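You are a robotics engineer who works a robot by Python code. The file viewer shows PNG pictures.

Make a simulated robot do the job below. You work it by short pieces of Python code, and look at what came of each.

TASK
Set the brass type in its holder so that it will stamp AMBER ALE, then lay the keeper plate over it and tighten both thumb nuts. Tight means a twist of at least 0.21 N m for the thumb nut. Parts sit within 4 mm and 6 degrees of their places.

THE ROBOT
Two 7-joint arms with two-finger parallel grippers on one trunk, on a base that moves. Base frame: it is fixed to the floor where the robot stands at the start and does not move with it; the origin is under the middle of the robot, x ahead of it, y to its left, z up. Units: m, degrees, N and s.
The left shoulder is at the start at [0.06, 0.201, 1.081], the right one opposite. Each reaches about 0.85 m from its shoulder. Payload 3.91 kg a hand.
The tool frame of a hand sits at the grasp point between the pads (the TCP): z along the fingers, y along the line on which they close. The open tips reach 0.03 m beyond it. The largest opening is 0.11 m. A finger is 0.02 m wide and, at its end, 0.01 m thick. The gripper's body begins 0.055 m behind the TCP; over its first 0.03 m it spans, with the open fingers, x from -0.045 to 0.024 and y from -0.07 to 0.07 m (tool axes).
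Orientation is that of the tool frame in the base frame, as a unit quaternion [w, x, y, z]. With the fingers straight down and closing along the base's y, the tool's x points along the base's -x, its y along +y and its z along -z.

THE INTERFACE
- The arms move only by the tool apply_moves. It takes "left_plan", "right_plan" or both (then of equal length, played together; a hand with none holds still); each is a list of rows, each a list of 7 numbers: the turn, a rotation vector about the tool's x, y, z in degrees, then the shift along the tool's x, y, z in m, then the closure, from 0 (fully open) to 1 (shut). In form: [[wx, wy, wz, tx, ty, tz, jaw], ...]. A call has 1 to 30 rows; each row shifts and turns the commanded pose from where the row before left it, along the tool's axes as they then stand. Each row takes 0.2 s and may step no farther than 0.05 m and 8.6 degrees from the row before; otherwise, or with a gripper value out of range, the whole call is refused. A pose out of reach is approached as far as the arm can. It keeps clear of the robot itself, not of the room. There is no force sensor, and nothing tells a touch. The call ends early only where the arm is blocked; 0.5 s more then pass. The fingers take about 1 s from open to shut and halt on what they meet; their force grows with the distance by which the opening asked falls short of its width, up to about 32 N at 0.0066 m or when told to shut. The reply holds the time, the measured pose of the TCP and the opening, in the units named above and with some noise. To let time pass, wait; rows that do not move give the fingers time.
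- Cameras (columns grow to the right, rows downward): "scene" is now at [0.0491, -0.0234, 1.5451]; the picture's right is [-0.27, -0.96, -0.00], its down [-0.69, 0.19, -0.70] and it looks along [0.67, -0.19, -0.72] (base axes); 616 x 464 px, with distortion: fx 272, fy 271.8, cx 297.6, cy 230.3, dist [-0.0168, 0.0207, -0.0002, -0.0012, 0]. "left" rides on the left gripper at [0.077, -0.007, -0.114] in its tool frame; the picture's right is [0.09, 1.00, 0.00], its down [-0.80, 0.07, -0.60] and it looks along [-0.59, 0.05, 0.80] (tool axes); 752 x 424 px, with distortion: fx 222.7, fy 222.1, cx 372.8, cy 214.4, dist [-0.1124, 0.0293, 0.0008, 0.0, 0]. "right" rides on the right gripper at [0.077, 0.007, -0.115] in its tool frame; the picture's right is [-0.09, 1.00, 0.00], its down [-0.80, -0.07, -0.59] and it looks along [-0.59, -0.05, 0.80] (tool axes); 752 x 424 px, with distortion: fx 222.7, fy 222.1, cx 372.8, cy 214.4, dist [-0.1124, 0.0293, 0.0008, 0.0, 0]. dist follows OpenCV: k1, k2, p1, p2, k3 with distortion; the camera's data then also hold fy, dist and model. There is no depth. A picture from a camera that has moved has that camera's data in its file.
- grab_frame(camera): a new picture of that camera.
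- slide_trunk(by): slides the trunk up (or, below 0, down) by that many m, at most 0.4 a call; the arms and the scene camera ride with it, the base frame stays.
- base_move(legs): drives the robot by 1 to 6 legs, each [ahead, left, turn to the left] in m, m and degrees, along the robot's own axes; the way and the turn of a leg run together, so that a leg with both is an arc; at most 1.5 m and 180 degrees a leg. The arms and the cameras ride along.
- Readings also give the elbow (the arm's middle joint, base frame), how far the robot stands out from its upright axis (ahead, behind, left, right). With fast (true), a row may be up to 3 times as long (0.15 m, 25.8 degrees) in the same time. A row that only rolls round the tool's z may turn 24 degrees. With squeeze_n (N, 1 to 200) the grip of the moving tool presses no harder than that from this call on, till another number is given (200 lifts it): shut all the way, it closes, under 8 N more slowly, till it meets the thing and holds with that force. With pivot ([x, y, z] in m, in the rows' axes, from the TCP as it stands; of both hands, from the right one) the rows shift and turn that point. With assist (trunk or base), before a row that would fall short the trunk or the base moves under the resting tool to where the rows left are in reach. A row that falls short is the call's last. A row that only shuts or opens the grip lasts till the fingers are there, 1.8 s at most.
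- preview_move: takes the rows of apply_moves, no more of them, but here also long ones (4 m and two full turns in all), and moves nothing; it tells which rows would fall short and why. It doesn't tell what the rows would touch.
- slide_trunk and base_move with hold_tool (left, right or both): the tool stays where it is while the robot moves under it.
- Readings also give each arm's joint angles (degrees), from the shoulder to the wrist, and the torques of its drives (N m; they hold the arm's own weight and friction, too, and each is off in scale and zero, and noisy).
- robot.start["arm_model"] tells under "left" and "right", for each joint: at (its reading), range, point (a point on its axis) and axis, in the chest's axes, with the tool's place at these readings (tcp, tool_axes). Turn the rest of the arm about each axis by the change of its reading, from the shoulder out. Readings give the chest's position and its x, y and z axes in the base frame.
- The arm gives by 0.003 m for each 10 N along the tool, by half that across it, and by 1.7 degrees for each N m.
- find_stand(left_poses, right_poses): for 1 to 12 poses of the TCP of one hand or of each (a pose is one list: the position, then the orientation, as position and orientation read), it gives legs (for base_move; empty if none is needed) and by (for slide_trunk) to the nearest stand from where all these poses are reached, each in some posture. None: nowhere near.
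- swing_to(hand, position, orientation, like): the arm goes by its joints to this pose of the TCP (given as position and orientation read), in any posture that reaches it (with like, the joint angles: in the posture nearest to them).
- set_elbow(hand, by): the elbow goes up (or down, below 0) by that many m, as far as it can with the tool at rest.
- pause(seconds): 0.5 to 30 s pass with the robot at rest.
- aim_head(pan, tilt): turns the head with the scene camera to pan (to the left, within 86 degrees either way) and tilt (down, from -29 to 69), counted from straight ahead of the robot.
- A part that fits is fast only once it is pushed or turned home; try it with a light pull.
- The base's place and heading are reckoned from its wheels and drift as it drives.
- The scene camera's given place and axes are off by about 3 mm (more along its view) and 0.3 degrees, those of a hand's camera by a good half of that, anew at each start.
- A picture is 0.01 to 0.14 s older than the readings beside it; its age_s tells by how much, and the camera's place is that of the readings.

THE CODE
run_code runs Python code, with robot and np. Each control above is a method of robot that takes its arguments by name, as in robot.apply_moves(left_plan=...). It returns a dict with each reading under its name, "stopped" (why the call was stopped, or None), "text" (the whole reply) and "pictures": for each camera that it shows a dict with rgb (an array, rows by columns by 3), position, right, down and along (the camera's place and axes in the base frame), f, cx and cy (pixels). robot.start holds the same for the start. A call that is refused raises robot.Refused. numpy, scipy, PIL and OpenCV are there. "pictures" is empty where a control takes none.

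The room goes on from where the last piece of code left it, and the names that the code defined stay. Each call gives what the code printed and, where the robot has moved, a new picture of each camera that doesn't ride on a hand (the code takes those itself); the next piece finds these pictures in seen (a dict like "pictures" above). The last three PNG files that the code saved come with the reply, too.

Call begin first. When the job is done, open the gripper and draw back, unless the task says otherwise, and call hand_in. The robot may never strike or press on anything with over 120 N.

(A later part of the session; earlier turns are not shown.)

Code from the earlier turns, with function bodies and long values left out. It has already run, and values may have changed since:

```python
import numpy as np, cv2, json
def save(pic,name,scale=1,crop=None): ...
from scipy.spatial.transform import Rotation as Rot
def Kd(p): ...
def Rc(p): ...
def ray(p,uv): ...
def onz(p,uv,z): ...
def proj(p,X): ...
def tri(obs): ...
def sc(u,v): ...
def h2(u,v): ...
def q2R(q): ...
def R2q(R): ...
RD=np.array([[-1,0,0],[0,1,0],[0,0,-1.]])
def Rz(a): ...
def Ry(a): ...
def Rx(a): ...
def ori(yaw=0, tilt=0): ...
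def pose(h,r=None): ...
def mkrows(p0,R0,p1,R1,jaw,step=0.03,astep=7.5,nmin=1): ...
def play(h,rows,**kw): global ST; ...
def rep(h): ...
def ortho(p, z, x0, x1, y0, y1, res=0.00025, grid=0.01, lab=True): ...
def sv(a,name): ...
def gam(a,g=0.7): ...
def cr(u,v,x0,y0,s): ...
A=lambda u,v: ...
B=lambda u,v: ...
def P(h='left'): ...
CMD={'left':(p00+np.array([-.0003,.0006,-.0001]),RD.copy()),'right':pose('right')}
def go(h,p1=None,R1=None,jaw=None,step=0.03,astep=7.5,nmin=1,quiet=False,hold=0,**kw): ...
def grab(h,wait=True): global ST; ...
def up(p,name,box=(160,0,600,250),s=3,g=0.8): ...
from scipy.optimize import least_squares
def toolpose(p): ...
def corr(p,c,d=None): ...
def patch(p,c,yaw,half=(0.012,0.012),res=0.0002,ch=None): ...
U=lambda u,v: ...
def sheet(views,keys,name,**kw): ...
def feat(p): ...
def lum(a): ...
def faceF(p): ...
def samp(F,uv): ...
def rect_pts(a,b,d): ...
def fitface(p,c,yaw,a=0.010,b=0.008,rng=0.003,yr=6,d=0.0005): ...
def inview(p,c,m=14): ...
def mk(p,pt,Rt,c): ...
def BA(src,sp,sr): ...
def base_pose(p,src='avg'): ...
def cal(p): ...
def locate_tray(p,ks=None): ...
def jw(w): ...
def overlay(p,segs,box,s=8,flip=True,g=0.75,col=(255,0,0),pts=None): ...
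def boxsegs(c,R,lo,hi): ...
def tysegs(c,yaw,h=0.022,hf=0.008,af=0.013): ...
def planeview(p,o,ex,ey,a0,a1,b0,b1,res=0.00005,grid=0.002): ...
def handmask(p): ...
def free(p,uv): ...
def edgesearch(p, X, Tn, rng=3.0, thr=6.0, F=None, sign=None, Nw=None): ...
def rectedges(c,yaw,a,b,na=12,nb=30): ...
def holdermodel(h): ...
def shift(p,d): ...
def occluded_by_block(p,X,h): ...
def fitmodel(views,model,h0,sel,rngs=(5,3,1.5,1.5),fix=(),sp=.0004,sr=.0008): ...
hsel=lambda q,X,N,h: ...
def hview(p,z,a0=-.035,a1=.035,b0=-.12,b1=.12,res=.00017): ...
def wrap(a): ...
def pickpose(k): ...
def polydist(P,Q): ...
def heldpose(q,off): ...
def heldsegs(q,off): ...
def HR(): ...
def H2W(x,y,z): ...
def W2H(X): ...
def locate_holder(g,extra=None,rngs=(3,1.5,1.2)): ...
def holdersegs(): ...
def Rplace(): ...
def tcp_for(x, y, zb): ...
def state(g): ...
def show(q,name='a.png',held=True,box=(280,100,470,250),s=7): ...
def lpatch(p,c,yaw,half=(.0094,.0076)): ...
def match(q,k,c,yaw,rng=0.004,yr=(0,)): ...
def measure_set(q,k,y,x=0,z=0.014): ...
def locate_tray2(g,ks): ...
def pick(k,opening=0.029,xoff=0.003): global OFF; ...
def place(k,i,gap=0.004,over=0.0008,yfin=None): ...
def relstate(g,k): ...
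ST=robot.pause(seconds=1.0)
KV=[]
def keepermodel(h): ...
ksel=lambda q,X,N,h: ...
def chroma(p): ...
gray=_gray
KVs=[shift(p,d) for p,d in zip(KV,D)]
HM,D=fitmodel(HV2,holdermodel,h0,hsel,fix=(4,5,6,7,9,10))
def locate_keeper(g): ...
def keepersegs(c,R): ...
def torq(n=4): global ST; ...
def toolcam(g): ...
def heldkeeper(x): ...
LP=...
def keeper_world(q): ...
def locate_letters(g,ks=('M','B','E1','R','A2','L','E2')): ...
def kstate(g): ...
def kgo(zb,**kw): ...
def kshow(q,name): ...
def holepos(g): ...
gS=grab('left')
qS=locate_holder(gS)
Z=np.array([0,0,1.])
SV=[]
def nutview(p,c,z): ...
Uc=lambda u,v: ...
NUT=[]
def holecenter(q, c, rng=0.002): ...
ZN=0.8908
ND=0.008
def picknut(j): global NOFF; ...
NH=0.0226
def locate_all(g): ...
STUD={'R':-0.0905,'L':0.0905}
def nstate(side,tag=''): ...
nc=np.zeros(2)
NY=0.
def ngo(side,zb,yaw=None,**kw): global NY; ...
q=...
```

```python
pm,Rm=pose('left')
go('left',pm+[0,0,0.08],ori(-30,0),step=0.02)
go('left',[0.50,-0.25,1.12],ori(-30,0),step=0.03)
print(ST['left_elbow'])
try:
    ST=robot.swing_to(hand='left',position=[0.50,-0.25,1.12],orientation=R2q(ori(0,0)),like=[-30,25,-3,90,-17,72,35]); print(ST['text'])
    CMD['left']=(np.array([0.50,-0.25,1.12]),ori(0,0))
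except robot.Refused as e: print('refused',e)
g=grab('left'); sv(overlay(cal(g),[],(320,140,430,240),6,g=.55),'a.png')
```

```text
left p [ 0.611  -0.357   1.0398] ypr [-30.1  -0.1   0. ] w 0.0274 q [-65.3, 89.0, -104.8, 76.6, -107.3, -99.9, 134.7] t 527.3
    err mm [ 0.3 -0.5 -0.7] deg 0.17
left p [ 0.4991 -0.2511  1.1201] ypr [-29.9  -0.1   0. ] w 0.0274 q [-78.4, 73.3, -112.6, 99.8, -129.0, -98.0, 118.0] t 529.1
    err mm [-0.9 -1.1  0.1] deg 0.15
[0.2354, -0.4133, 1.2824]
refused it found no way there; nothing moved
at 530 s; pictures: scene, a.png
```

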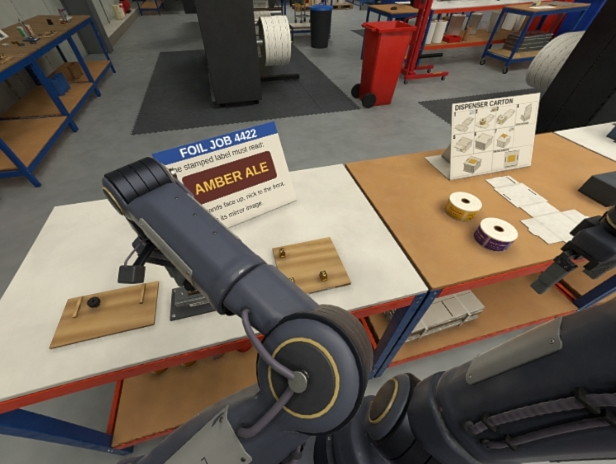

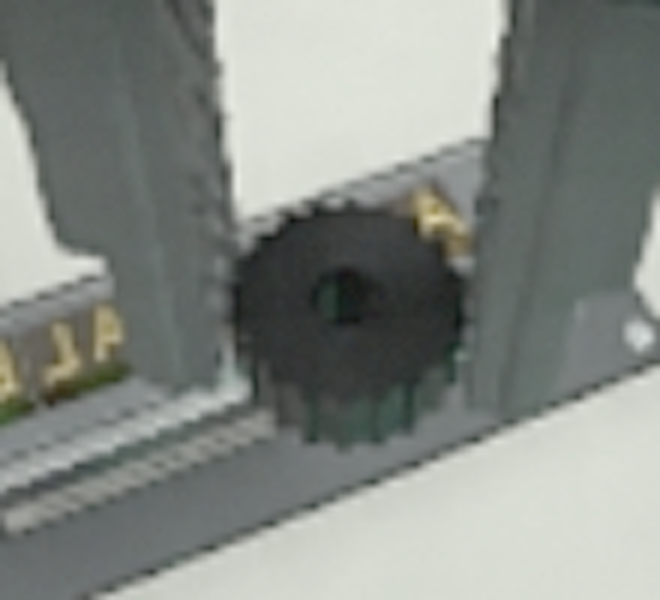

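```python
AM=robot.start['arm_model']['left']
def FK(qd):
    pts=[np.array(p) for p in AM['point']]+[np.array(AM['tcp'])]; ax=[np.array(a) for a in AM['axis']]; Rt=np.array(AM['tool_axes']).T
    for i in range(7):
        Rr=Rot.from_rotvec(ax[i]/np.linalg.norm(ax[i])*np.radians(qd[i]-AM['at'][i])).as_matrix()
        for j in range(i+1,8): pts[j]=pts[i]+Rr@(pts[j]-pts[i])
        for j in range(i+1,7): ax[j]=Rr@ax[j]
        Rt=Rr@Rt
    C=np.array(ST['chest axes']).T; c=np.array(ST['chest position'])
    u,_,vt=np.linalg.svd(C@Rt)
    return [c+C@p for p in pts],u@vt
qa=np.array(ST['left_joint angles']); P_,R_=FK(qa); print(P_[-1],pose('left')[0],np.degrees(Rot.from_matrix(R_@pose('left')[1].T).magnitude()))
qb=np.array([-25,22,-3,92,-17,72,30.])
for f in np.linspace(0,1,9):
    P_,R_=FK(qa+(qb-qa)*f); print(round(f,2),'elbow',P_[3].round(2),'wrist',P_[5].round(2),'tcp',P_[7].round(2),'z',R_[:,2].round(2),'x',R_[:,0].round(2))
```

```text
[ 0.4985 -0.2494  1.12  ] [ 0.4994 -0.25    1.1199] 0.10908964117509116
0.0 elbow [ 0.24 -0.41  1.28] wrist [ 0.5  -0.25  1.32] tcp [ 0.5  -0.25  1.12] z [ 0. -0. -1.] x [-0.87  0.5  -0.  ]
0.12 elbow [ 0.27 -0.38  1.31] wrist [ 0.54 -0.23  1.28] tcp [ 0.59 -0.26  1.08] z [ 0.26 -0.17 -0.95] x [-0.72  0.62 -0.31]
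0.25 elbow [ 0.3  -0.34  1.33] wrist [ 0.57 -0.22  1.24] tcp [ 0.67 -0.28  1.07] z [ 0.52 -0.29 -0.8 ] x [-0.57  0.58 -0.58]
0.38 elbow [ 0.32 -0.3   1.35] wrist [ 0.58 -0.21  1.21] tcp [ 0.73 -0.27  1.08] z [ 0.73 -0.27 -0.63] x [-0.49  0.45 -0.75]
0.5 elbow [ 0.33 -0.26  1.36] wrist [ 0.59 -0.22  1.19] tcp [ 0.76 -0.24  1.08] z [ 0.84 -0.11 -0.54] x [-0.49  0.29 -0.82]
0.62 elbow [ 0.33 -0.21  1.37] wrist [ 0.59 -0.22  1.2 ] tcp [ 0.75 -0.21  1.08] z [ 0.8   0.09 -0.59] x [-0.6   0.12 -0.79]
0.75 elbow [ 0.32 -0.17  1.38] wrist [ 0.58 -0.23  1.22] tcp [ 0.71 -0.19  1.07] z [ 0.63  0.18 -0.76] x [-0.76 -0.05 -0.64]
0.88 elbow [ 0.31 -0.13  1.39] wrist [ 0.57 -0.24  1.26] tcp [ 0.64 -0.21  1.07] z [ 0.35  0.12 -0.93] x [-0.92 -0.13 -0.37]
1.0 elbow [ 0.29 -0.09  1.39] wrist [ 0.55 -0.24  1.31] tcp [ 0.56 -0.24  1.11] z [ 0.03 -0.04 -1.  ] x [-1.   -0.03 -0.03]
at 530 s; pictures: none, as the robot has not moved
```

```python
W=[]
for f in (0.25,0.5,0.75,1.0):
    qd=qa+(qb-qa)*f+np.sin(np.pi*f)*np.array([0,-20,0,16,0,0,0]); P_,R_=FK(qd); W.append((qd,P_[7],R_))
    print(qd.round(),'elbow',P_[3].round(2),'wrist',P_[5].round(2),'tcp',P_[7].round(2),'z',R_[:,2].round(2))
assert max(w[1][0] for w in W)<0.70 and min(w[1][2] for w in W)>1.03
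for qd,p,R in W:
    try:
        ST=robot.swing_to(hand='left',position=[float(v) for v in p],orientation=R2q(R),like=[float(v) for v in qd]); rep('left')
        CMD['left']=(p,R)
        if ST['stopped']: print(ST['text']); break
    except robot.Refused as e: print('refused',e); break
g=grab('left'); sv(overlay(cal(g),[],(320,140,430,240),6,g=.55),'a.png')
```

```text
[ -65.   46.  -85.  109. -101.  -56.   96.] elbow [ 0.27 -0.28  1.38] wrist [ 0.52 -0.14  1.23] tcp [ 0.62 -0.23  1.08] z [ 0.52 -0.42 -0.74]
[-52.  28. -58. 112. -73. -13.  74.] elbow [ 0.27 -0.16  1.4 ] wrist [ 0.51 -0.14  1.21] tcp [ 0.68 -0.17  1.09] z [ 0.81 -0.15 -0.56]
[-38.  21. -30. 105. -45.  29.  52.] elbow [ 0.27 -0.11  1.4 ] wrist [ 0.53 -0.18  1.25] tcp [ 0.65 -0.16  1.09] z [ 0.61  0.12 -0.78]
[-25.  22.  -3.  92. -17.  72.  30.] elbow [ 0.29 -0.09  1.39] wrist [ 0.55 -0.24  1.31] tcp [ 0.56 -0.24  1.11] z [ 0.03 -0.04 -1.  ]
left p [ 0.6239 -0.2297  1.0801] ypr [-25.7 -41.1  -8.8] w 0.0274 q [-65.1, 45.2, -84.7, 109.2, -102.0, -54.8, 96.3] t 531.3
left p [ 0.6792 -0.172   1.0948] ypr [  0.6 -54.9  -9.1] w 0.0274 q [-49.5, 26.0, -54.5, 112.0, -71.8, -11.2, 71.5] t 533.2
left p [ 0.6538 -0.1575  1.0895] ypr [ 11.3 -38.5  -0.1] w 0.0274 q [-38.8, 20.6, -30.8, 105.3, -45.1, 29.6, 52.0] t 535.1
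left p [ 0.5586 -0.2434  1.1061] ypr [ 1.9 -1.6 -2.1] w 0.0274 q [-25.2, 22.0, -3.1, 92.0, -16.8, 72.1, 29.9] t 536.7
at 537 s; pictures: scene, a.png
```

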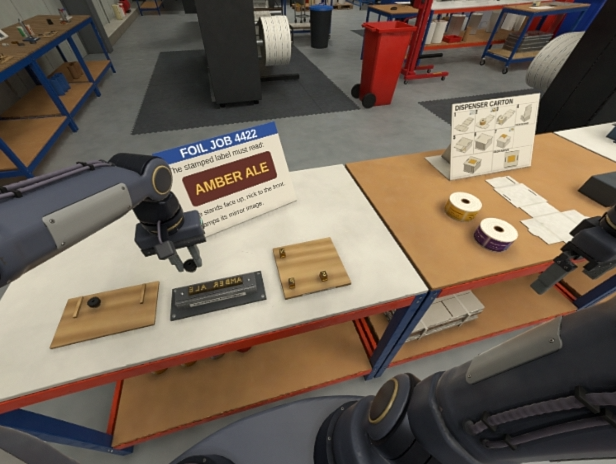

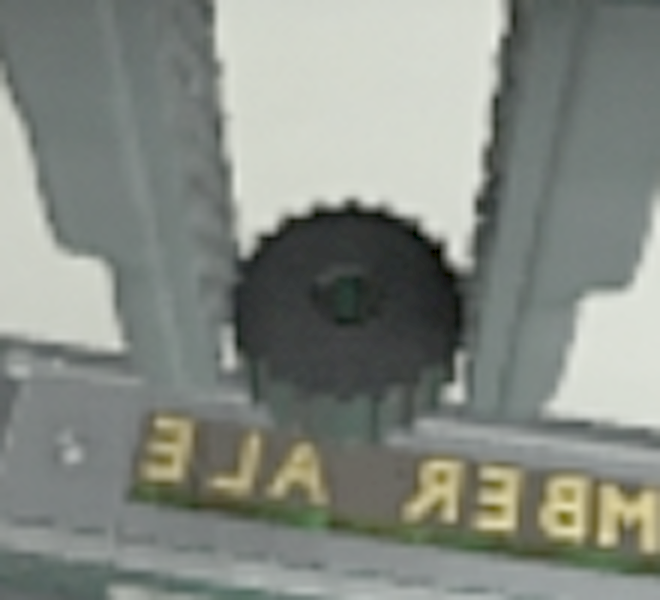

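```python
NY=0.; nc=np.zeros(2)
ngo('R',0.06,0); ngo('R',0.016,step=0.012)
BS=[]
for yw in (0,-90,-170,-45,45,120):
    ngo('R',0.016,yw); q,b=nstate('R',yw); BS.append(b); print('      ',ST['left_joint angles'])
print(np.mean(BS,0)*1000)
sv(overlay(q,[(a_,b_,(0,255,0)) for a_,b_ in holdersegs()],(230,40,520,250),5),'a.png')
```

```text
0 nut bottom [-0.89 -0.37 15.5 ] ypr [-0.  -0.1 -0. ] d [-0.9 -1.4 -0.4] (48, 6) w 0.0274 tq [-5.03, -13.77, 1.67, -5.51, 0.01, 0.08, 0.0] q7 37.8
       [-28.6, 49.8, -3.0, 82.1, -18.3, 58.4, 37.8]
-90 nut bottom [ 0.25 -0.26 15.76] ypr [-90.   0.   0.] d [ 0.3 -0.2 -0.7] (63, 5) w 0.0274 tq [-5.35, -14.31, 3.28, -4.99, 0.0, 0.09, 0.03] q7 -41.8
       [-16.6, 51.2, 16.3, 81.7, -34.4, 63.3, -41.8]
-170 nut bottom [ 0.21 -0.46 16.04] ypr [-170.    -0.2   -0.3] d [ 0.4 -1.3 -0.4] (52, 7) w 0.0274 tq [-5.58, -14.6, 4.6, -4.49, 0.01, 0.03, 0.04] q7 -114.3
       [-7.2, 54.6, 32.4, 81.7, -47.0, 69.5, -114.3]
-45 nut bottom [-0.44 -0.02 15.93] ypr [-45.2   0.1   0.1] d [-0.5 -0.  -0.2] (50, 7) w 0.0274 tq [-5.05, -14.25, 2.68, -5.29, -0.01, 0.09, -0.03] q7 -1.6
       [-22.2, 50.2, 7.3, 81.8, -27.0, 60.9, -1.6]
45 nut bottom [-0.62  0.1  15.9 ] ypr [44.8 -0.2 -0.1] d [-0.5  0.  -0.2] (4, 0) w 0.0274 tq [-4.83, -13.75, 0.86, -5.76, 0.0, 0.06, -0.07] q7 76.1
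       [-35.7, 50.6, -14.1, 82.1, -8.7, 57.1, 76.1]
120 nut bottom [-0.26  0.14 15.81] ypr [120.   -0.4  -0.1] d [-0.3  0.  -0.1] (27, 0) w 0.0274 tq [-4.72, -13.78, -0.73, -5.64, -0.01, 0.05, -0.03] q7 140.2
       [-45.6, 54.2, -30.9, 81.7, 7.3, 57.5, 140.2]
[-0.2928 -0.1459 15.8235]
at 558 s; pictures: scene, a.png
```

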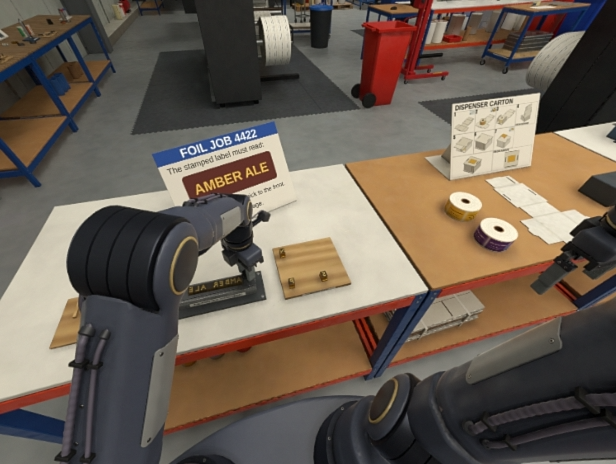

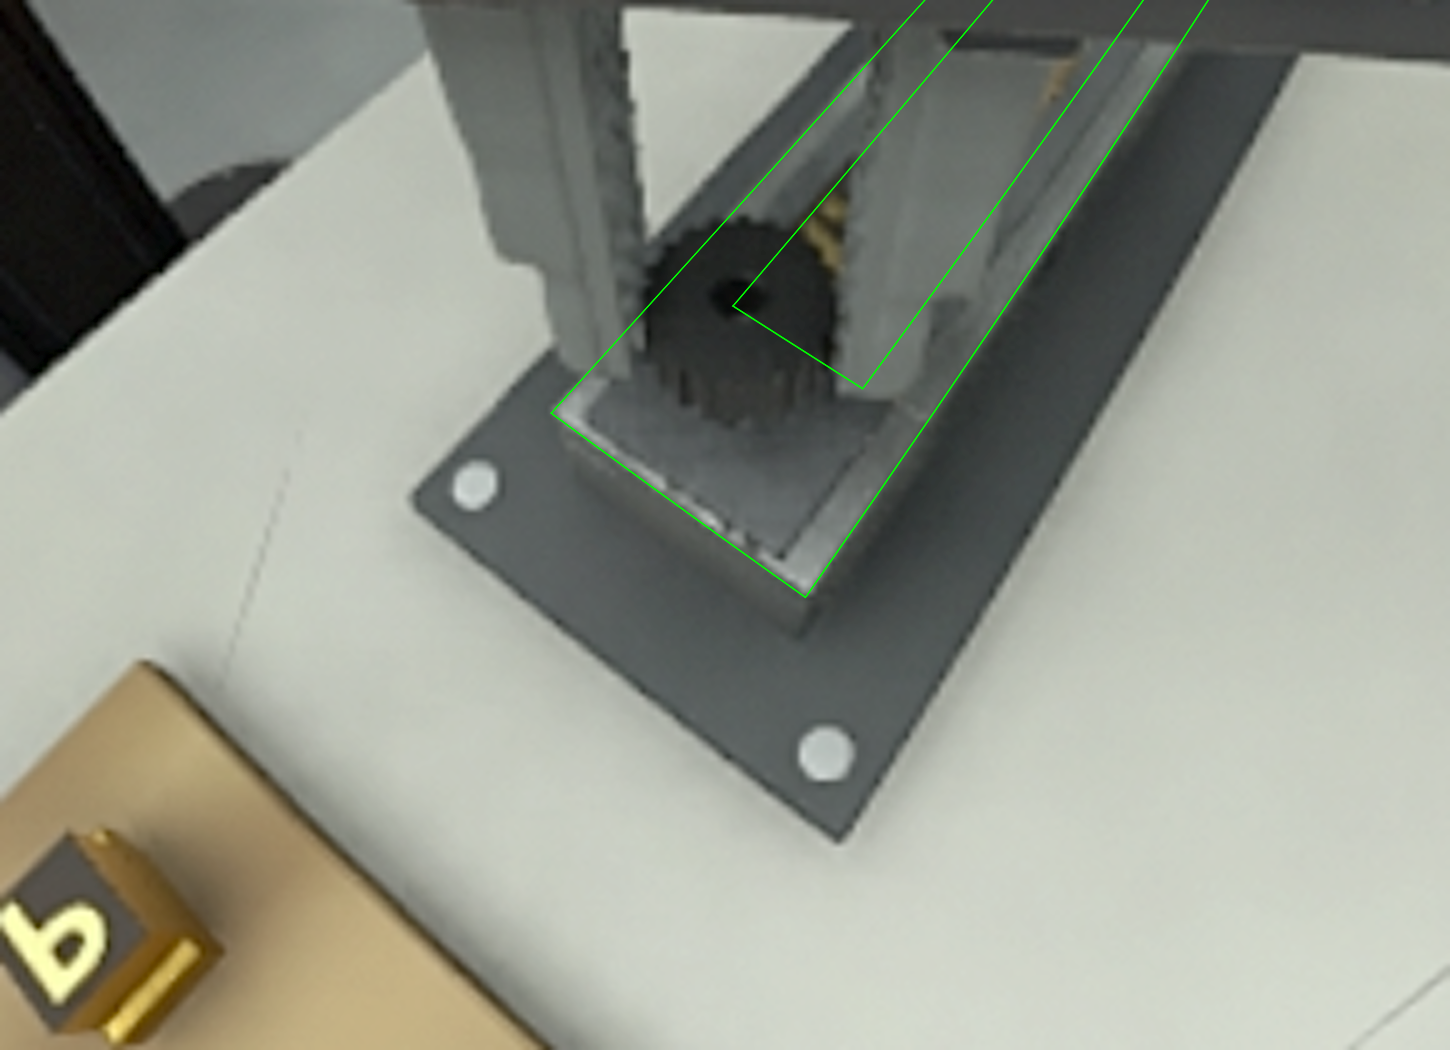

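```python
def jac(qd):
    P0,R0=FK(qd); J=np.zeros((6,7))
    for i in range(7):
        q2=np.array(qd,float); q2[i]+=0.01; P1,R1=FK(q2)
        J[:3,i]=(P1[7]-P0[7])/np.radians(0.01); J[3:,i]=Rot.from_matrix(R1@R0.T).as_rotvec()/np.radians(0.01)
    return J
def force(tq,tq0):
    J=jac(ST['left_joint angles']); w=1/np.array([.15,.2,.1,.1,.03,.03,.02])
    A=np.vstack([(-J.T)*w[:,None],np.c_[np.zeros((3,3)),np.eye(3)*np.array([3,3,.1])]]); b=np.r_[(tq-tq0)*w,0,0,0]
    return np.linalg.lstsq(A,b,rcond=None)[0]
nc=np.array([0.0003,0.00015])
ngo('R',0.013); tq0=torq(5)
for zb in (0.0115,0.0105,0.0095,0.0085,0.0075,0.0065,0.0055):
    ngo('R',zb); tq=torq(3); q,b=nstate('R',zb); F=force(tq,tq0); print('      F',F.round(2))
    if F[2]>3: break
```

```text
0.0115 nut bottom [ 0.14  0.96 11.48] ypr [119.9  -0.3  -0.1] d [-0.2  0.  -0.5] (29, 0) w 0.0274 tq [-4.78, -13.55, -0.92, -5.63, 0.01, 0.03, -0.01] q7 140.1
      F [ 0.26 -0.23  0.02  0.04  0.06  0.  ]
0.0105 nut bottom [ 0.32  0.32 10.63] ypr [119.9  -0.3  -0.1] d [-0.2  0.  -0.1] (29, 0) w 0.0274 tq [-4.85, -13.72, -0.86, -5.68, -0.01, 0.03, -0.01] q7 140.0
      F [ 0.17 -0.12 -0.08  0.01  0.04  0.01]
0.0095 nut bottom [0.41 1.15 9.88] ypr [119.9  -0.4  -0. ] d [-0.5  0.  -1.1] (29, 0) w 0.0274 tq [-4.84, -13.59, -0.89, -5.75, 0.04, 0.06, -0.02] q7 140.1
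      F [ 0.27 -0.44  0.01  0.1   0.07  0.01]
0.0085 nut bottom [0.21 0.59 9.09] ypr [119.9  -0.4  -0. ] d [-0.1  0.  -1. ] (28, 0) w 0.0274 tq [-4.77, -14.15, -1.1, -6.46, -0.09, -0.35, -0.01] q7 140.0
      F [-2.01  0.22 -0.16 -0.01 -0.14  0.02]
0.0075 nut bottom [0.21 0.58 9.07] ypr [119.9  -0.3  -0. ] d [-0.1  0.  -1. ] (27, 0) w 0.0274 tq [-4.0, -13.03, -1.41, -5.09, -0.25, -0.12, -0.01] q7 140.0
      F [-0.61 -1.19  1.86  0.12  0.2   0.02]
0.0065 nut bottom [0.22 0.56 9.09] ypr [119.8  -0.3  -0. ] d [-0.1  0.  -1. ] (27, 0) w 0.0274 tq [-3.4, -11.26, -1.29, -4.31, -0.24, -0.38, -0.01] q7 139.9
      F [-1.12 -1.19  6.57  0.13  0.17  0.01]
at 571 s; pictures: scene
```

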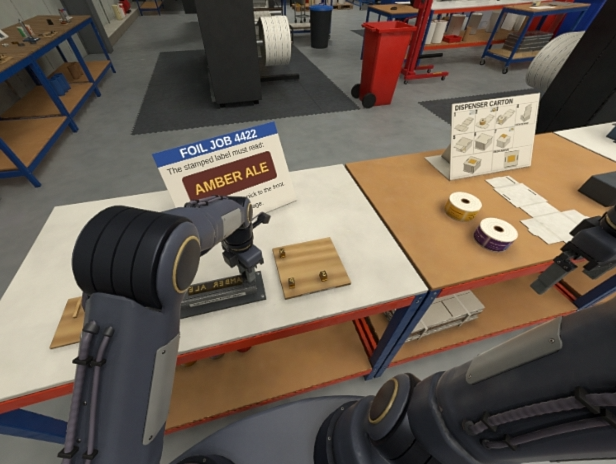

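```python
zb=0.007
for yw in (90,60,15,-30,-75,-120,-170):
    zb-=0.001*(NY-yw)/360
    ngo('R',zb,yw); q,b=nstate('R','%d %.1f'%(yw,zb*1000))
    if abs(ST['left_joint torques'][6])>0.2: break
sv(overlay(q,[],(280,110,470,250),7,g=.6),'a.png')
```

```text
90 6.9 nut bottom [-0.14  0.34  8.99] ypr [90.1 -0.2  0.2] d [-0.4  0.  -0.9] (19, 0) w 0.0274 tq [-3.81, -12.35, -1.02, -4.71, -0.35, -0.28, -0.01] q7 114.8
60 6.8 nut bottom [-0.27  0.6   8.48] ypr [60.  -0.1  0. ] d [-0.1  0.  -0.8] (27, 0) w 0.0274 tq [-3.77, -11.95, -0.09, -4.91, -0.21, -0.06, -0.06] q7 89.4
15 6.7 nut bottom [-0.16 -0.55  7.94] ypr [15.1 -0.   0. ] d [ 0.7 -1.5 -1.1] (25, 3) w 0.0274 tq [-3.59, -12.14, 0.51, -4.59, -0.35, -0.1, -0.05] q7 51.0
-30 6.6 nut bottom [-0.48 -0.11  8.07] ypr [-29.8   0.1  -0.2] d [-0.8 -0.5 -0.3] (48, 7) w 0.0274 tq [-4.12, -12.01, 1.63, -4.62, -0.17, -0.2, -0.05] q7 11.9
-75 6.5 nut bottom [-0.08  0.4   7.9 ] ypr [-75.1   0.   -0.1] d [-0.2 -0.9 -0.4] (49, 5) w 0.0274 tq [-3.98, -12.3, 1.84, -4.71, -0.41, -0.06, -0.03] q7 -28.2
-120 6.3 nut bottom [0.47 0.43 7.59] ypr [-120.    -0.1    0. ] d [ 0.2 -0.6  0. ] (50, 5) w 0.0274 tq [-4.53, -13.75, 3.07, -3.99, -0.27, -0.06, -0.01] q7 -68.0
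-170 6.2 nut bottom [ 1.22 -0.28  7.92] ypr [-170.1   -0.1   -0.1] d [ 0.6 -1.  -0.8] (51, 6) w 0.0274 tq [-6.25, -13.52, 4.98, -3.86, 0.19, -0.34, -0.01] q7 -114.0
at 585 s; pictures: scene, a.png
```

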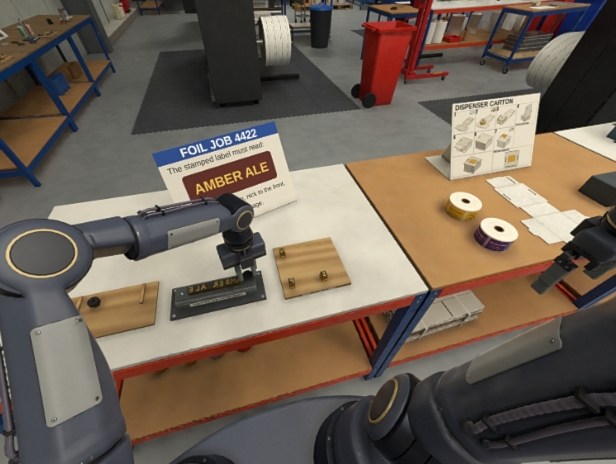

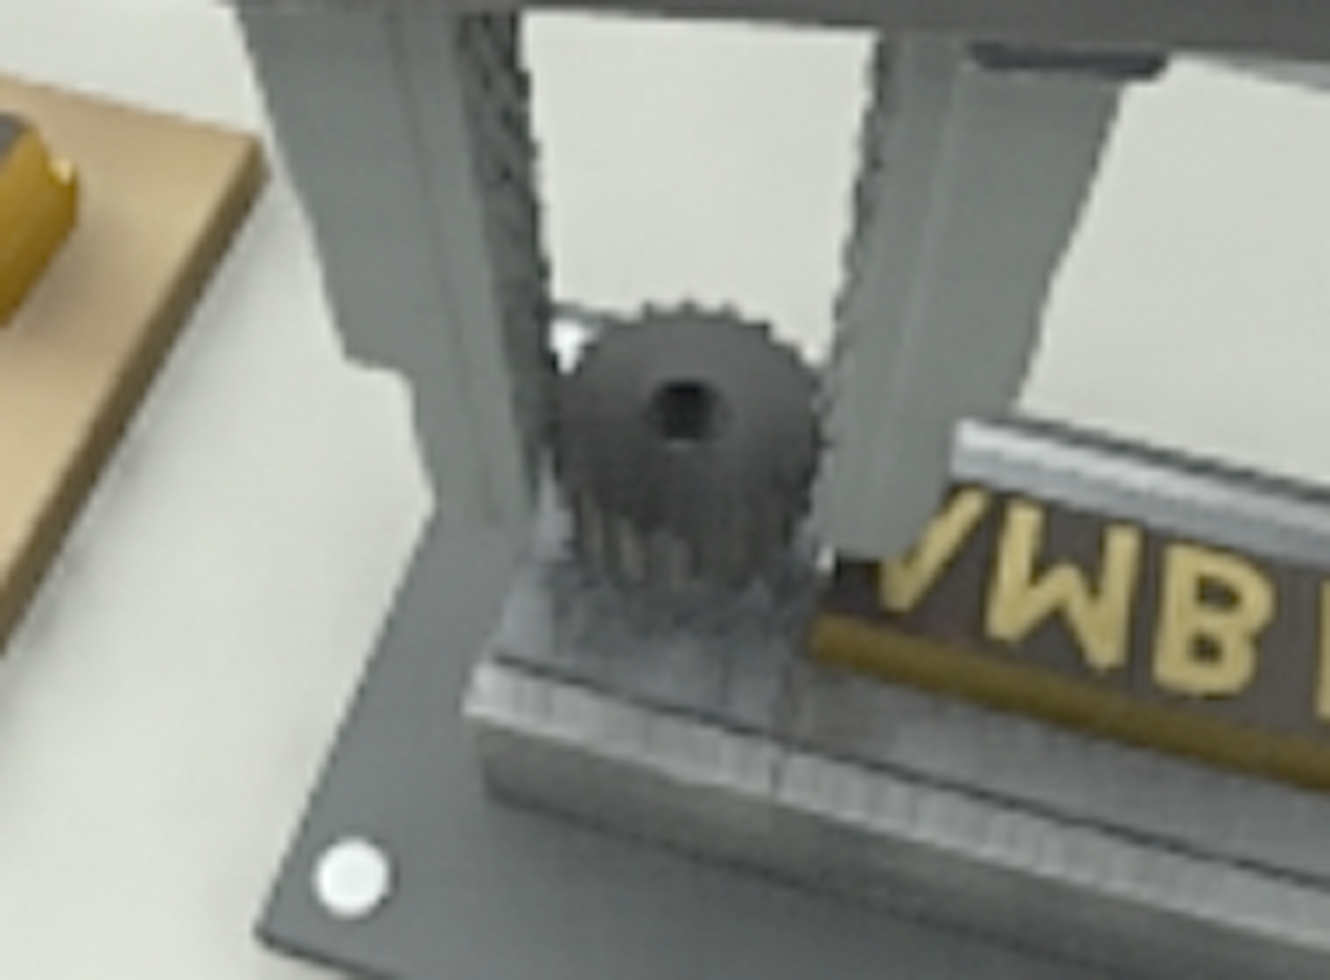

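```python
ngo('R',0.0078); tqn=torq(4); q,b=nstate('R','neutral')
ngo('R',0.0098); tq=torq(4); q,b=nstate('R','pull'); print(force(tq,tqn).round(2))
ngo('R',0.0076); q,b=nstate('R','back')
```

```text
neutral nut bottom [ 1.27 -0.29  7.94] ypr [-170.1   -0.1   -0.1] d [ 0.7 -1.  -0.7] (50, 6) w 0.0274 tq [-6.55, -14.42, 5.67, -4.37, 0.25, -0.37, -0.01] q7 -114.0
pull nut bottom [ 1.26 -0.26  7.94] ypr [-170.1   -0.1   -0.2] d [ 0.8 -1.  -0.8] (50, 6) w 0.0274 tq [-7.41, -17.32, 6.98, -5.87, 0.17, -0.4, -0.01] q7 -113.9
[-0.88  0.44 -5.89 -0.15 -0.15 -0.01]
back nut bottom [ 1.24 -0.27  7.94] ypr [-170.1   -0.1   -0.2] d [ 0.7 -1.  -0.7] (50, 6) w 0.0274 tq [-7.02, -15.33, 6.24, -5.37, 0.16, -0.66, -0.02] q7 -114.0
at 591 s; pictures: scene
```

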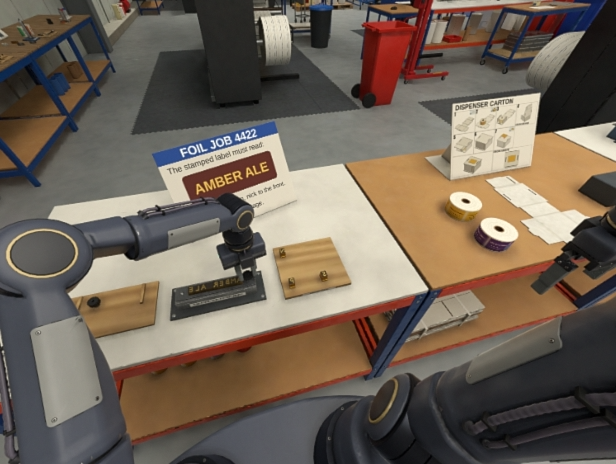

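```python
def nutz(q,side):
    # height of the nut's top from its bore, taking it to stand on the stud's axis
    best=None
    ax=H2W(0,STUD[side],0); pt,Rt=q['tool']
    c,s=holecenter(q,np.array([ax[0],ax[1],(pt+Rt@NOFF)[2]]),0.003)
    return Rt.T@(c-np.array([ax[0],ax[1],c[2]]))
def stroke(side,zb,lead=0.0015,yaws=(90,60,30,0,-30,-60,-90,-120,-150,-170),y0=120,lim=0.12,sq=14):
    go('left',jaw=jw(0.037),quiet=True)
    ngo(side,zb+0.0003,y0,astep=8.5)
    go('left',jaw=1.0,squeeze_n=sq,quiet=True)
    q,b=nstate(side,'start %.1f'%(zb*1000))
    for yw in yaws:
        zb-=lead*(NY-yw)/360
        ngo(side,zb,yw); t7=torq(2)[6]
        if yw in (0,-90,-170) or abs(t7)>lim: q,b=nstate(side,'%d %.1f'%(yw,zb*1000))
        print('   ',yw,round(t7,3))
        if abs(t7)>lim: return zb,True
    return zb,False
nc=np.array([0.0003,0.0002])
zb,done=stroke('R',0.0078)
```

```text
start 7.8 nut bottom [ 0.25 -0.2   8.73] ypr [120.1  -0.1  -0.1] d [ 0.  -0.  -0.4] (26, 0) w 0.0272 tq [-3.95, -12.91, -1.16, -5.23, -0.17, -0.05, -0.01] q7 140.1
    90 -0.015
    60 0.01
    30 0.0
0 7.3 nut bottom [-0.46 -0.37  7.65] ypr [0.1 0.  0.1] d [ 0.3 -1.7 -0.6] (36, 5) w 0.0272 tq [-3.97, -13.21, 0.85, -5.04, -0.32, 0.08, -0.05] q7 38.1
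    0 -0.05
    -30 0.05
    -60 0.03
-90 6.9 nut bottom [0.14 0.58 7.82] ypr [-89.7   0.2   0.1] d [-0.7  0.4 -0.6] (61, 5) w 0.0272 tq [-6.51, -14.48, 4.51, -5.25, 0.34, -0.4, 0.05] q7 -40.4
    -90 -0.005
    -120 -0.01
    -150 0.03
-170 6.6 nut bottom [ 1.18 -0.39  7.88] ypr [-169.8   -0.4    0. ] d [-0.1 -0.7 -0.7] (50, 6) w 0.0272 tq [-6.31, -14.67, 5.52, -4.58, 0.17, -0.34, 0.0] q7 -113.7
    -170 0.02
at 621 s; pictures: scene
```

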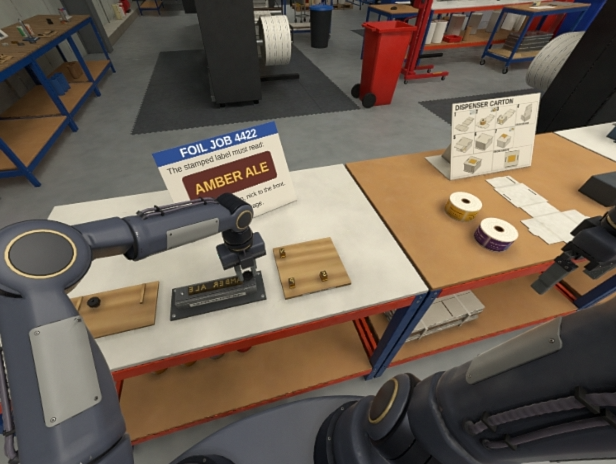

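```python
def nutheight(q,side,z0):
    ax=H2W(0,STUD[side],z0+NH); c,s=holecenter(q,ax,0.0025)
    v=ray(q,proj(q,c)); o=q['position']; t=((ax-o)[:2]@v[:2])/(v[:2]@v[:2]); X=o+t*v
    h=W2H(X); print('   nut bottom by bore %.2f'%((h[2]-NH)*1000),'side miss',((h[:2]-[0,STUD[side]])*1000).round(2),round(s))
    return h[2]-NH
def stroke(side,zb,lead=0.001,yaws=(90,60,30,0,-30,-60,-90,-120,-150,-170),y0=120,lim=0.12,sq=14):
    go('left',jaw=jw(0.037),quiet=True)
    ngo(side,zb-0.0003,y0,astep=8.5)
    go('left',jaw=1.0,squeeze_n=sq,quiet=True)
    zb-=0.0006; log=[]; hit=False
    for yw in yaws:
        zb-=lead*(NY-yw)/360
        ngo(side,zb,yw); t7=torq(2)[6]; log.append((yw,round(float(t7),2))); hit=abs(t7)>lim
        if yw in (0,-90,-170) or hit:
            q,b=nstate(side,'%d %.1f'%(yw,zb*1000)); nutheight(q,side,zb)
        if hit: break
    print(log)
    return zb+0.0006,hit
q,b=nstate('R'); nutheight(q,'R',0.007)
zb,done=stroke('R',0.0071)
if not done: zb,done=stroke('R',zb)
print(zb,done)
```

```text
nut bottom [ 1.18 -0.39  7.92] ypr [-169.8   -0.4    0. ] d [-0.1 -0.6 -0.7] (50, 6) w 0.0272 tq [-6.34, -14.6, 5.57, -4.56, 0.19, -0.33, -0.01] q7 -113.6
   nut bottom by bore 7.20 side miss [ 0.13 -0.47] 14
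0 6.2 nut bottom [ 0.24 -0.24  6.51] ypr [0.4 0.2 0.2] d [-0.1 -0.5 -1.4] (44, 5) w 0.0273 tq [-6.0, -14.23, 2.94, -5.85, 0.31, -0.25, 0.03] q7 39.2
   nut bottom by bore 9.97 side miss [ 0.09 -0.87] 2
-90 5.9 nut bottom [ 0.15 -0.1   6.79] ypr [-89.7  -0.1   0. ] d [-0.3 -0.5 -1.2] (60, 5) w 0.0273 tq [-4.68, -15.41, 2.73, -5.53, -0.48, -0.09, 0.07] q7 -40.5
   nut bottom by bore 8.00 side miss [0.3  0.03] 8
-170 5.7 nut bottom [ 0.47 -0.33  6.7 ] ypr [-169.7   -0.4   -0.2] d [ 2.  -0.8 -1. ] (51, 6) w 0.0273 tq [-5.23, -15.04, 3.96, -5.11, -0.39, 0.26, 0.06] q7 -113.4
   nut bottom by bore 6.67 side miss [ 0.07 -0.26] 14
[(90, -0.02), (60, -0.04), (30, 0.02), (0, 0.08), (-30, 0.04), (-60, 0.02), (-90, 0.04), (-120, 0.0), (-150, 0.03), (-170, -0.01)]
0 5.4 nut bottom [ 0.21 -0.31  6.6 ] ypr [ 0.3 -0.2  0.3] d [ 0.1 -1.4 -1.5] (36, 5) w 0.0272 tq [-5.69, -12.66, 2.76, -4.09, 0.54, 0.28, -0.02] q7 39.0
   nut bottom by bore 5.04 side miss [-0.14  1.12] 2
-90 5.1 nut bottom [ 0.15 -0.08  6.52] ypr [-89.5   0.1   0. ] d [-0.4 -1.  -0.4] (61, 5) w 0.0272 tq [-4.65, -15.01, 2.99, -5.82, -0.4, 0.04, 0.02] q7 -40.2
   nut bottom by bore 6.78 side miss [0.71 0.08] 9
-170 4.9 nut bottom [ 0.56 -0.43  6.44] ypr [-169.6   -0.4   -0. ] d [ 0.9 -1.  -0.2] (51, 6) w 0.0272 tq [-4.77, -15.33, 4.28, -4.73, -0.39, 0.05, 0.0] q7 -113.1
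   nut bottom by bore 5.71 side miss [ 0.08 -0.28] 15
[(90, 0.0), (60, -0.06), (30, -0.04), (0, 0.01), (-30, -0.04), (-60, -0.02), (-90, 0.02), (-120, 0.04), (-150, 0.03), (-170, 0.05)]
0.005488888888888883 False
at 679 s; pictures: scene
```

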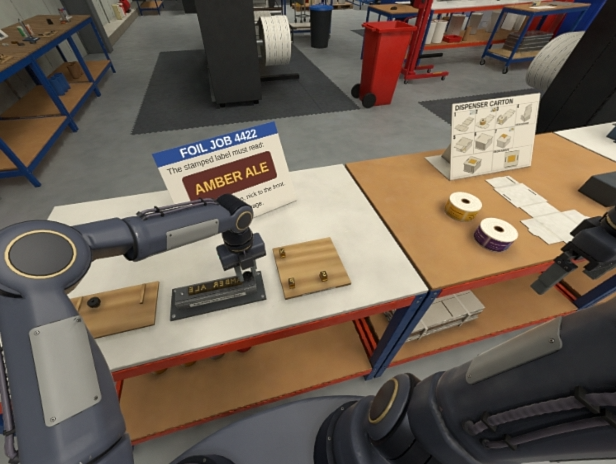

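```python
Y20=tuple(range(100,-170,-20))+(-170,)
for n in range(3):
    zb,done=stroke('R',max(zb,0.004),yaws=Y20,lim=0.13)
    if done: break
print(zb,done,NY)
q,b=nstate('R'); sv(overlay(q,[],(280,110,470,250),7,g=.6),'a.png')
```

```text
0 4.6 nut bottom [ 0.09 -0.28  6.01] ypr [ 0.6 -0.1  0. ] d [ 0.7 -1.1 -0.5] (31, 5) w 0.0273 tq [-4.22, -13.12, 0.9, -5.08, -0.27, 0.09, 0.03] q7 39.5
   nut bottom by bore 5.40 side miss [ 0.15 -1.83] 4
-170 4.1 nut bottom [ 0.86 -0.3   6.39] ypr [-169.7   -0.2   -0.3] d [ 0.8 -1.1 -0.5] (50, 6) w 0.0271 tq [-6.16, -14.61, 5.56, -4.36, 0.22, -0.4, -0.01] q7 -113.1
   nut bottom by bore 4.99 side miss [ 0.24 -0.87] 16
[(100, 0.03), (80, 0.03), (60, 0.03), (40, 0.03), (20, -0.04), (0, -0.01), (-20, 0.04), (-40, 0.02), (-60, 0.03), (-80, -0.02), (-100, 0.02), (-120, 0.01), (-140, -0.01), (-160, -0.12), (-170, 0.0)]
60 3.9 nut bottom [-0.18 -0.07  5.91] ypr [60.7 -0.1  0. ] d [ 0.6 -0.  -0.8] (26, 0) w 0.0271 tq [-4.62, -14.26, 0.17, -6.29, -0.19, -0.08, -0.07] q7 90.6
   nut bottom by bore 4.94 side miss [-1.96  0.81] 6
[(100, -0.07), (80, -0.05), (60, -0.14)]
0.004516666666666667 True 60
 nut bottom [-0.18 -0.08  5.93] ypr [60.6 -0.1  0. ] d [ 0.6 -0.  -0.8] (26, 0) w 0.0271 tq [-4.65, -14.24, 0.11, -6.21, -0.23, -0.09, -0.05] q7 90.5
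at 729 s; pictures: scene, a.png
```

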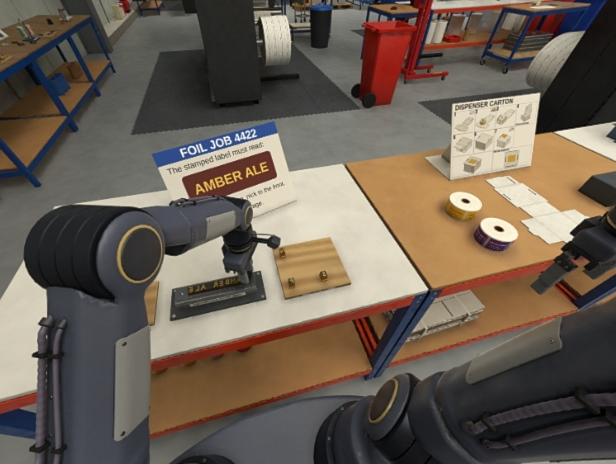

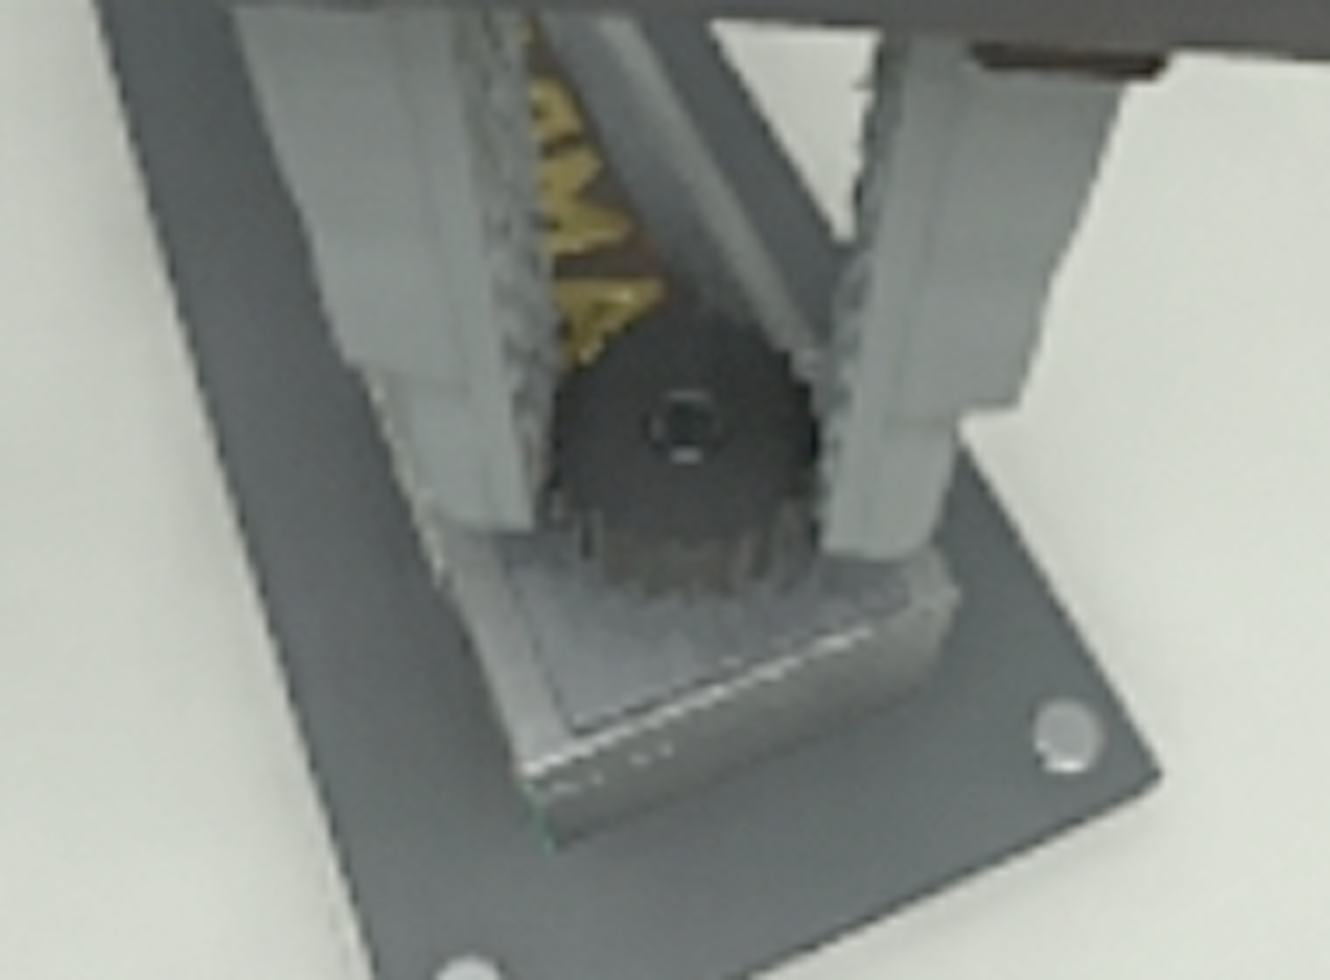

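```python
go('left',jaw=jw(0.04),quiet=True)
ngo('R',0.02,60,step=0.005)
es=[]
for yw,z in ((0,0.025),(-45,0.028),(-90,0.025),(-45,0.03),(0,0.035)):
    ngo('R',z,yw); q=locate_all(grab('left')); pt,Rt=q['tool']; es.append(np.r_[(pt-CMD['left'][0])*1000,Rot.from_matrix(Rt@CMD['left'][1].T).as_rotvec(degrees=True)])
print(np.round(es,2)); e=np.mean(es,0)
CMD['left']=(CMD['left'][0]+e[:3]/1000,Rot.from_rotvec(e[3:],degrees=True).as_matrix()@CMD['left'][1])
go('left',[*CMD['left'][0][:2],0.99],ori(0,0),quiet=True)
picknut(0); rep('left')
```

```text
[[ 0.2  -0.93  1.84  0.39  0.22  0.59]
 [-0.99 -0.01  2.14  0.2   0.09  0.45]
 [ 0.33  0.5   1.96  0.1   0.19  0.54]
 [-0.7  -0.11  1.74  0.34  0.04  0.62]
 [ 0.17 -0.65  2.35  0.14  0.25  0.64]]
nut rel tool [1.62 0.08 0.4 ] 10
nut rel tool [-0.12  0.49 -0.4 ] 9
grip 0.0273 NOFF [ 0.85 -0.11 21.17] 6
lifted 0.0273 [ 0.85  0.09 21.17] 4
left p [0.6692 0.059  0.9783] ypr [ 0.1 -0.1 -0.1] w 0.0273 q [15.3, 40.7, -5.1, 65.6, -16.6, 67.9, -13.2] t 755.2
at 755 s; pictures: scene, a.png
```

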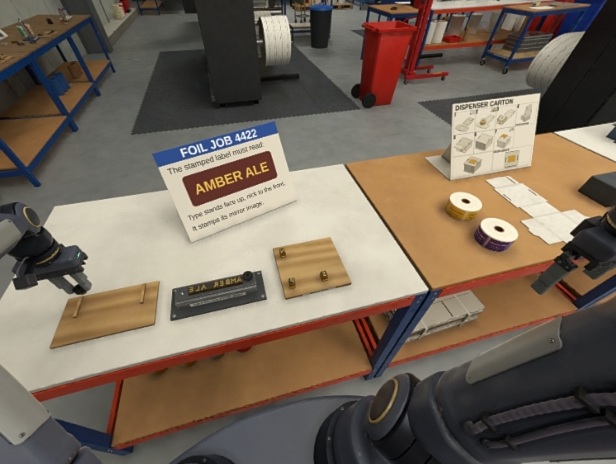

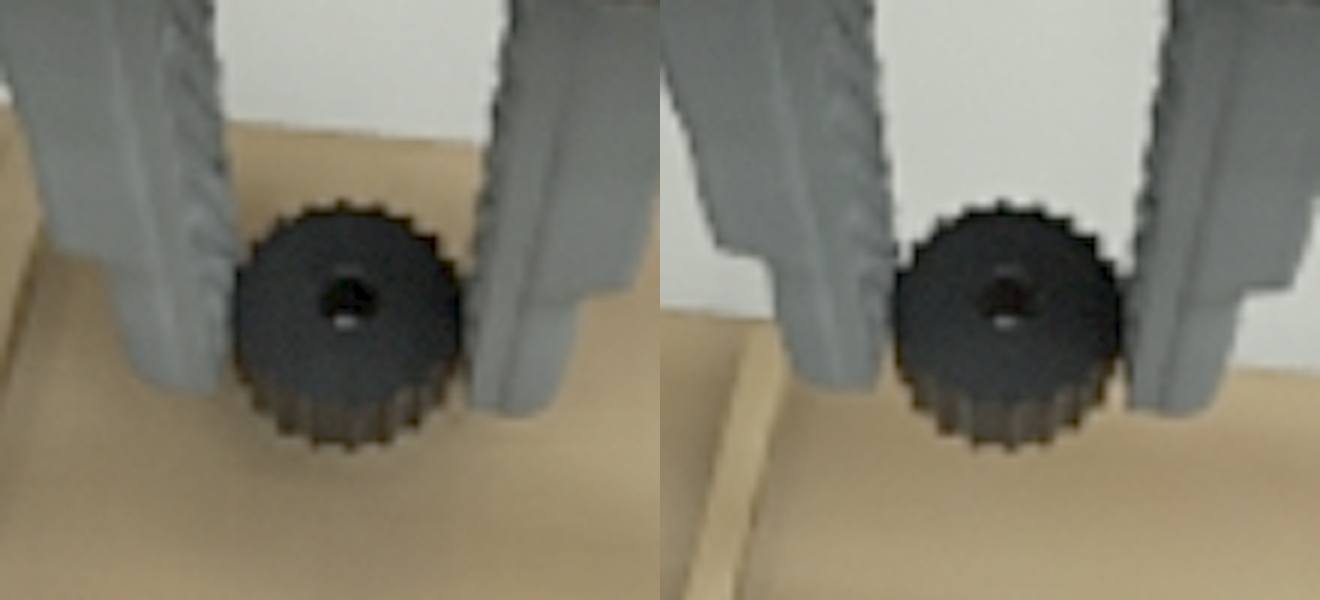

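```python
NOFF=np.array([0.0005,0,0.0217])
def ngo(side,zb,yaw=None,**kw):
    global NY
    yaw=NY if yaw is None else yaw
    R1=ori(yaw,0)
    p1=H2W(nc[0],STUD[side]+nc[1],zb+NH+NOFF[2])-R1@np.array([NOFF[0],0,0]); p0=CMD['left'][0].copy()
    n=int(np.ceil(abs(yaw-NY)/160+1e-9)); y0=NY
    for i in range(1,max(n,1)+1):
        f=i/max(n,1); go('left',p0+(p1-p0)*f,ori(y0+(yaw-y0)*f,0),quiet=True,**kw)
    NY=yaw
NY=0.; nc=np.zeros(2)
ngo('L',0.04,0); ngo('L',0.016,step=0.008)
BS=[]
for yw in (0,-160,45,90,130):
    ngo('L',0.016,yw); q,b=nstate('L',yw); BS.append(b)
print(np.mean(BS,0)*1000,ST['left_joint angles'])
sv(overlay(q,[(a_,b_,(0,255,0)) for a_,b_ in holdersegs()],(230,40,520,250),5),'a.png')
```

```text
0 nut bottom [-1.28  1.17 15.64] ypr [ 0.  -0.2 -0.1] d [-1.4  0.7 -1.1] (50, 6) w 0.0273 tq [-4.86, -12.29, 2.03, -5.11, 0.03, 0.08, 0.01] q7 20.0
-160 nut bottom [ 0.37  0.37 15.06] ypr [-160.    -0.1    0.4] d [-0.4  0.5 -1.1] (20, 3) w 0.0273 tq [-5.04, -13.48, 4.07, -4.51, -0.01, 0.03, 0.03] q7 -124.8
45 nut bottom [-0.81 -0.21 16.04] ypr [44.9  0.  -0. ] d [-0.2  0.3 -0.4] (43, 6) w 0.0273 tq [-4.78, -12.26, 1.46, -5.17, 0.01, 0.08, -0.07] q7 59.6
90 nut bottom [-0.45 -0.14 15.71] ypr [90.  -0.  -0.1] d [-0.  -0.5 -0.4] (62, 4) w 0.0273 tq [-4.79, -11.71, 0.53, -5.3, 0.01, 0.05, -0.04] q7 97.9
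130 nut bottom [-0.43  0.08 15.45] ypr [130.    0.2   0.1] d [ 0.2  0.4 -0.7] (49, 6) w 0.0273 tq [-4.88, -11.2, -0.34, -5.51, -0.02, 0.07, -0.03] q7 130.9
[-0.5194  0.2536 15.5782] [-30.1, 41.8, -34.7, 92.7, 3.2, 51.7, 130.9]
at 777 s; pictures: scene, a.png
```

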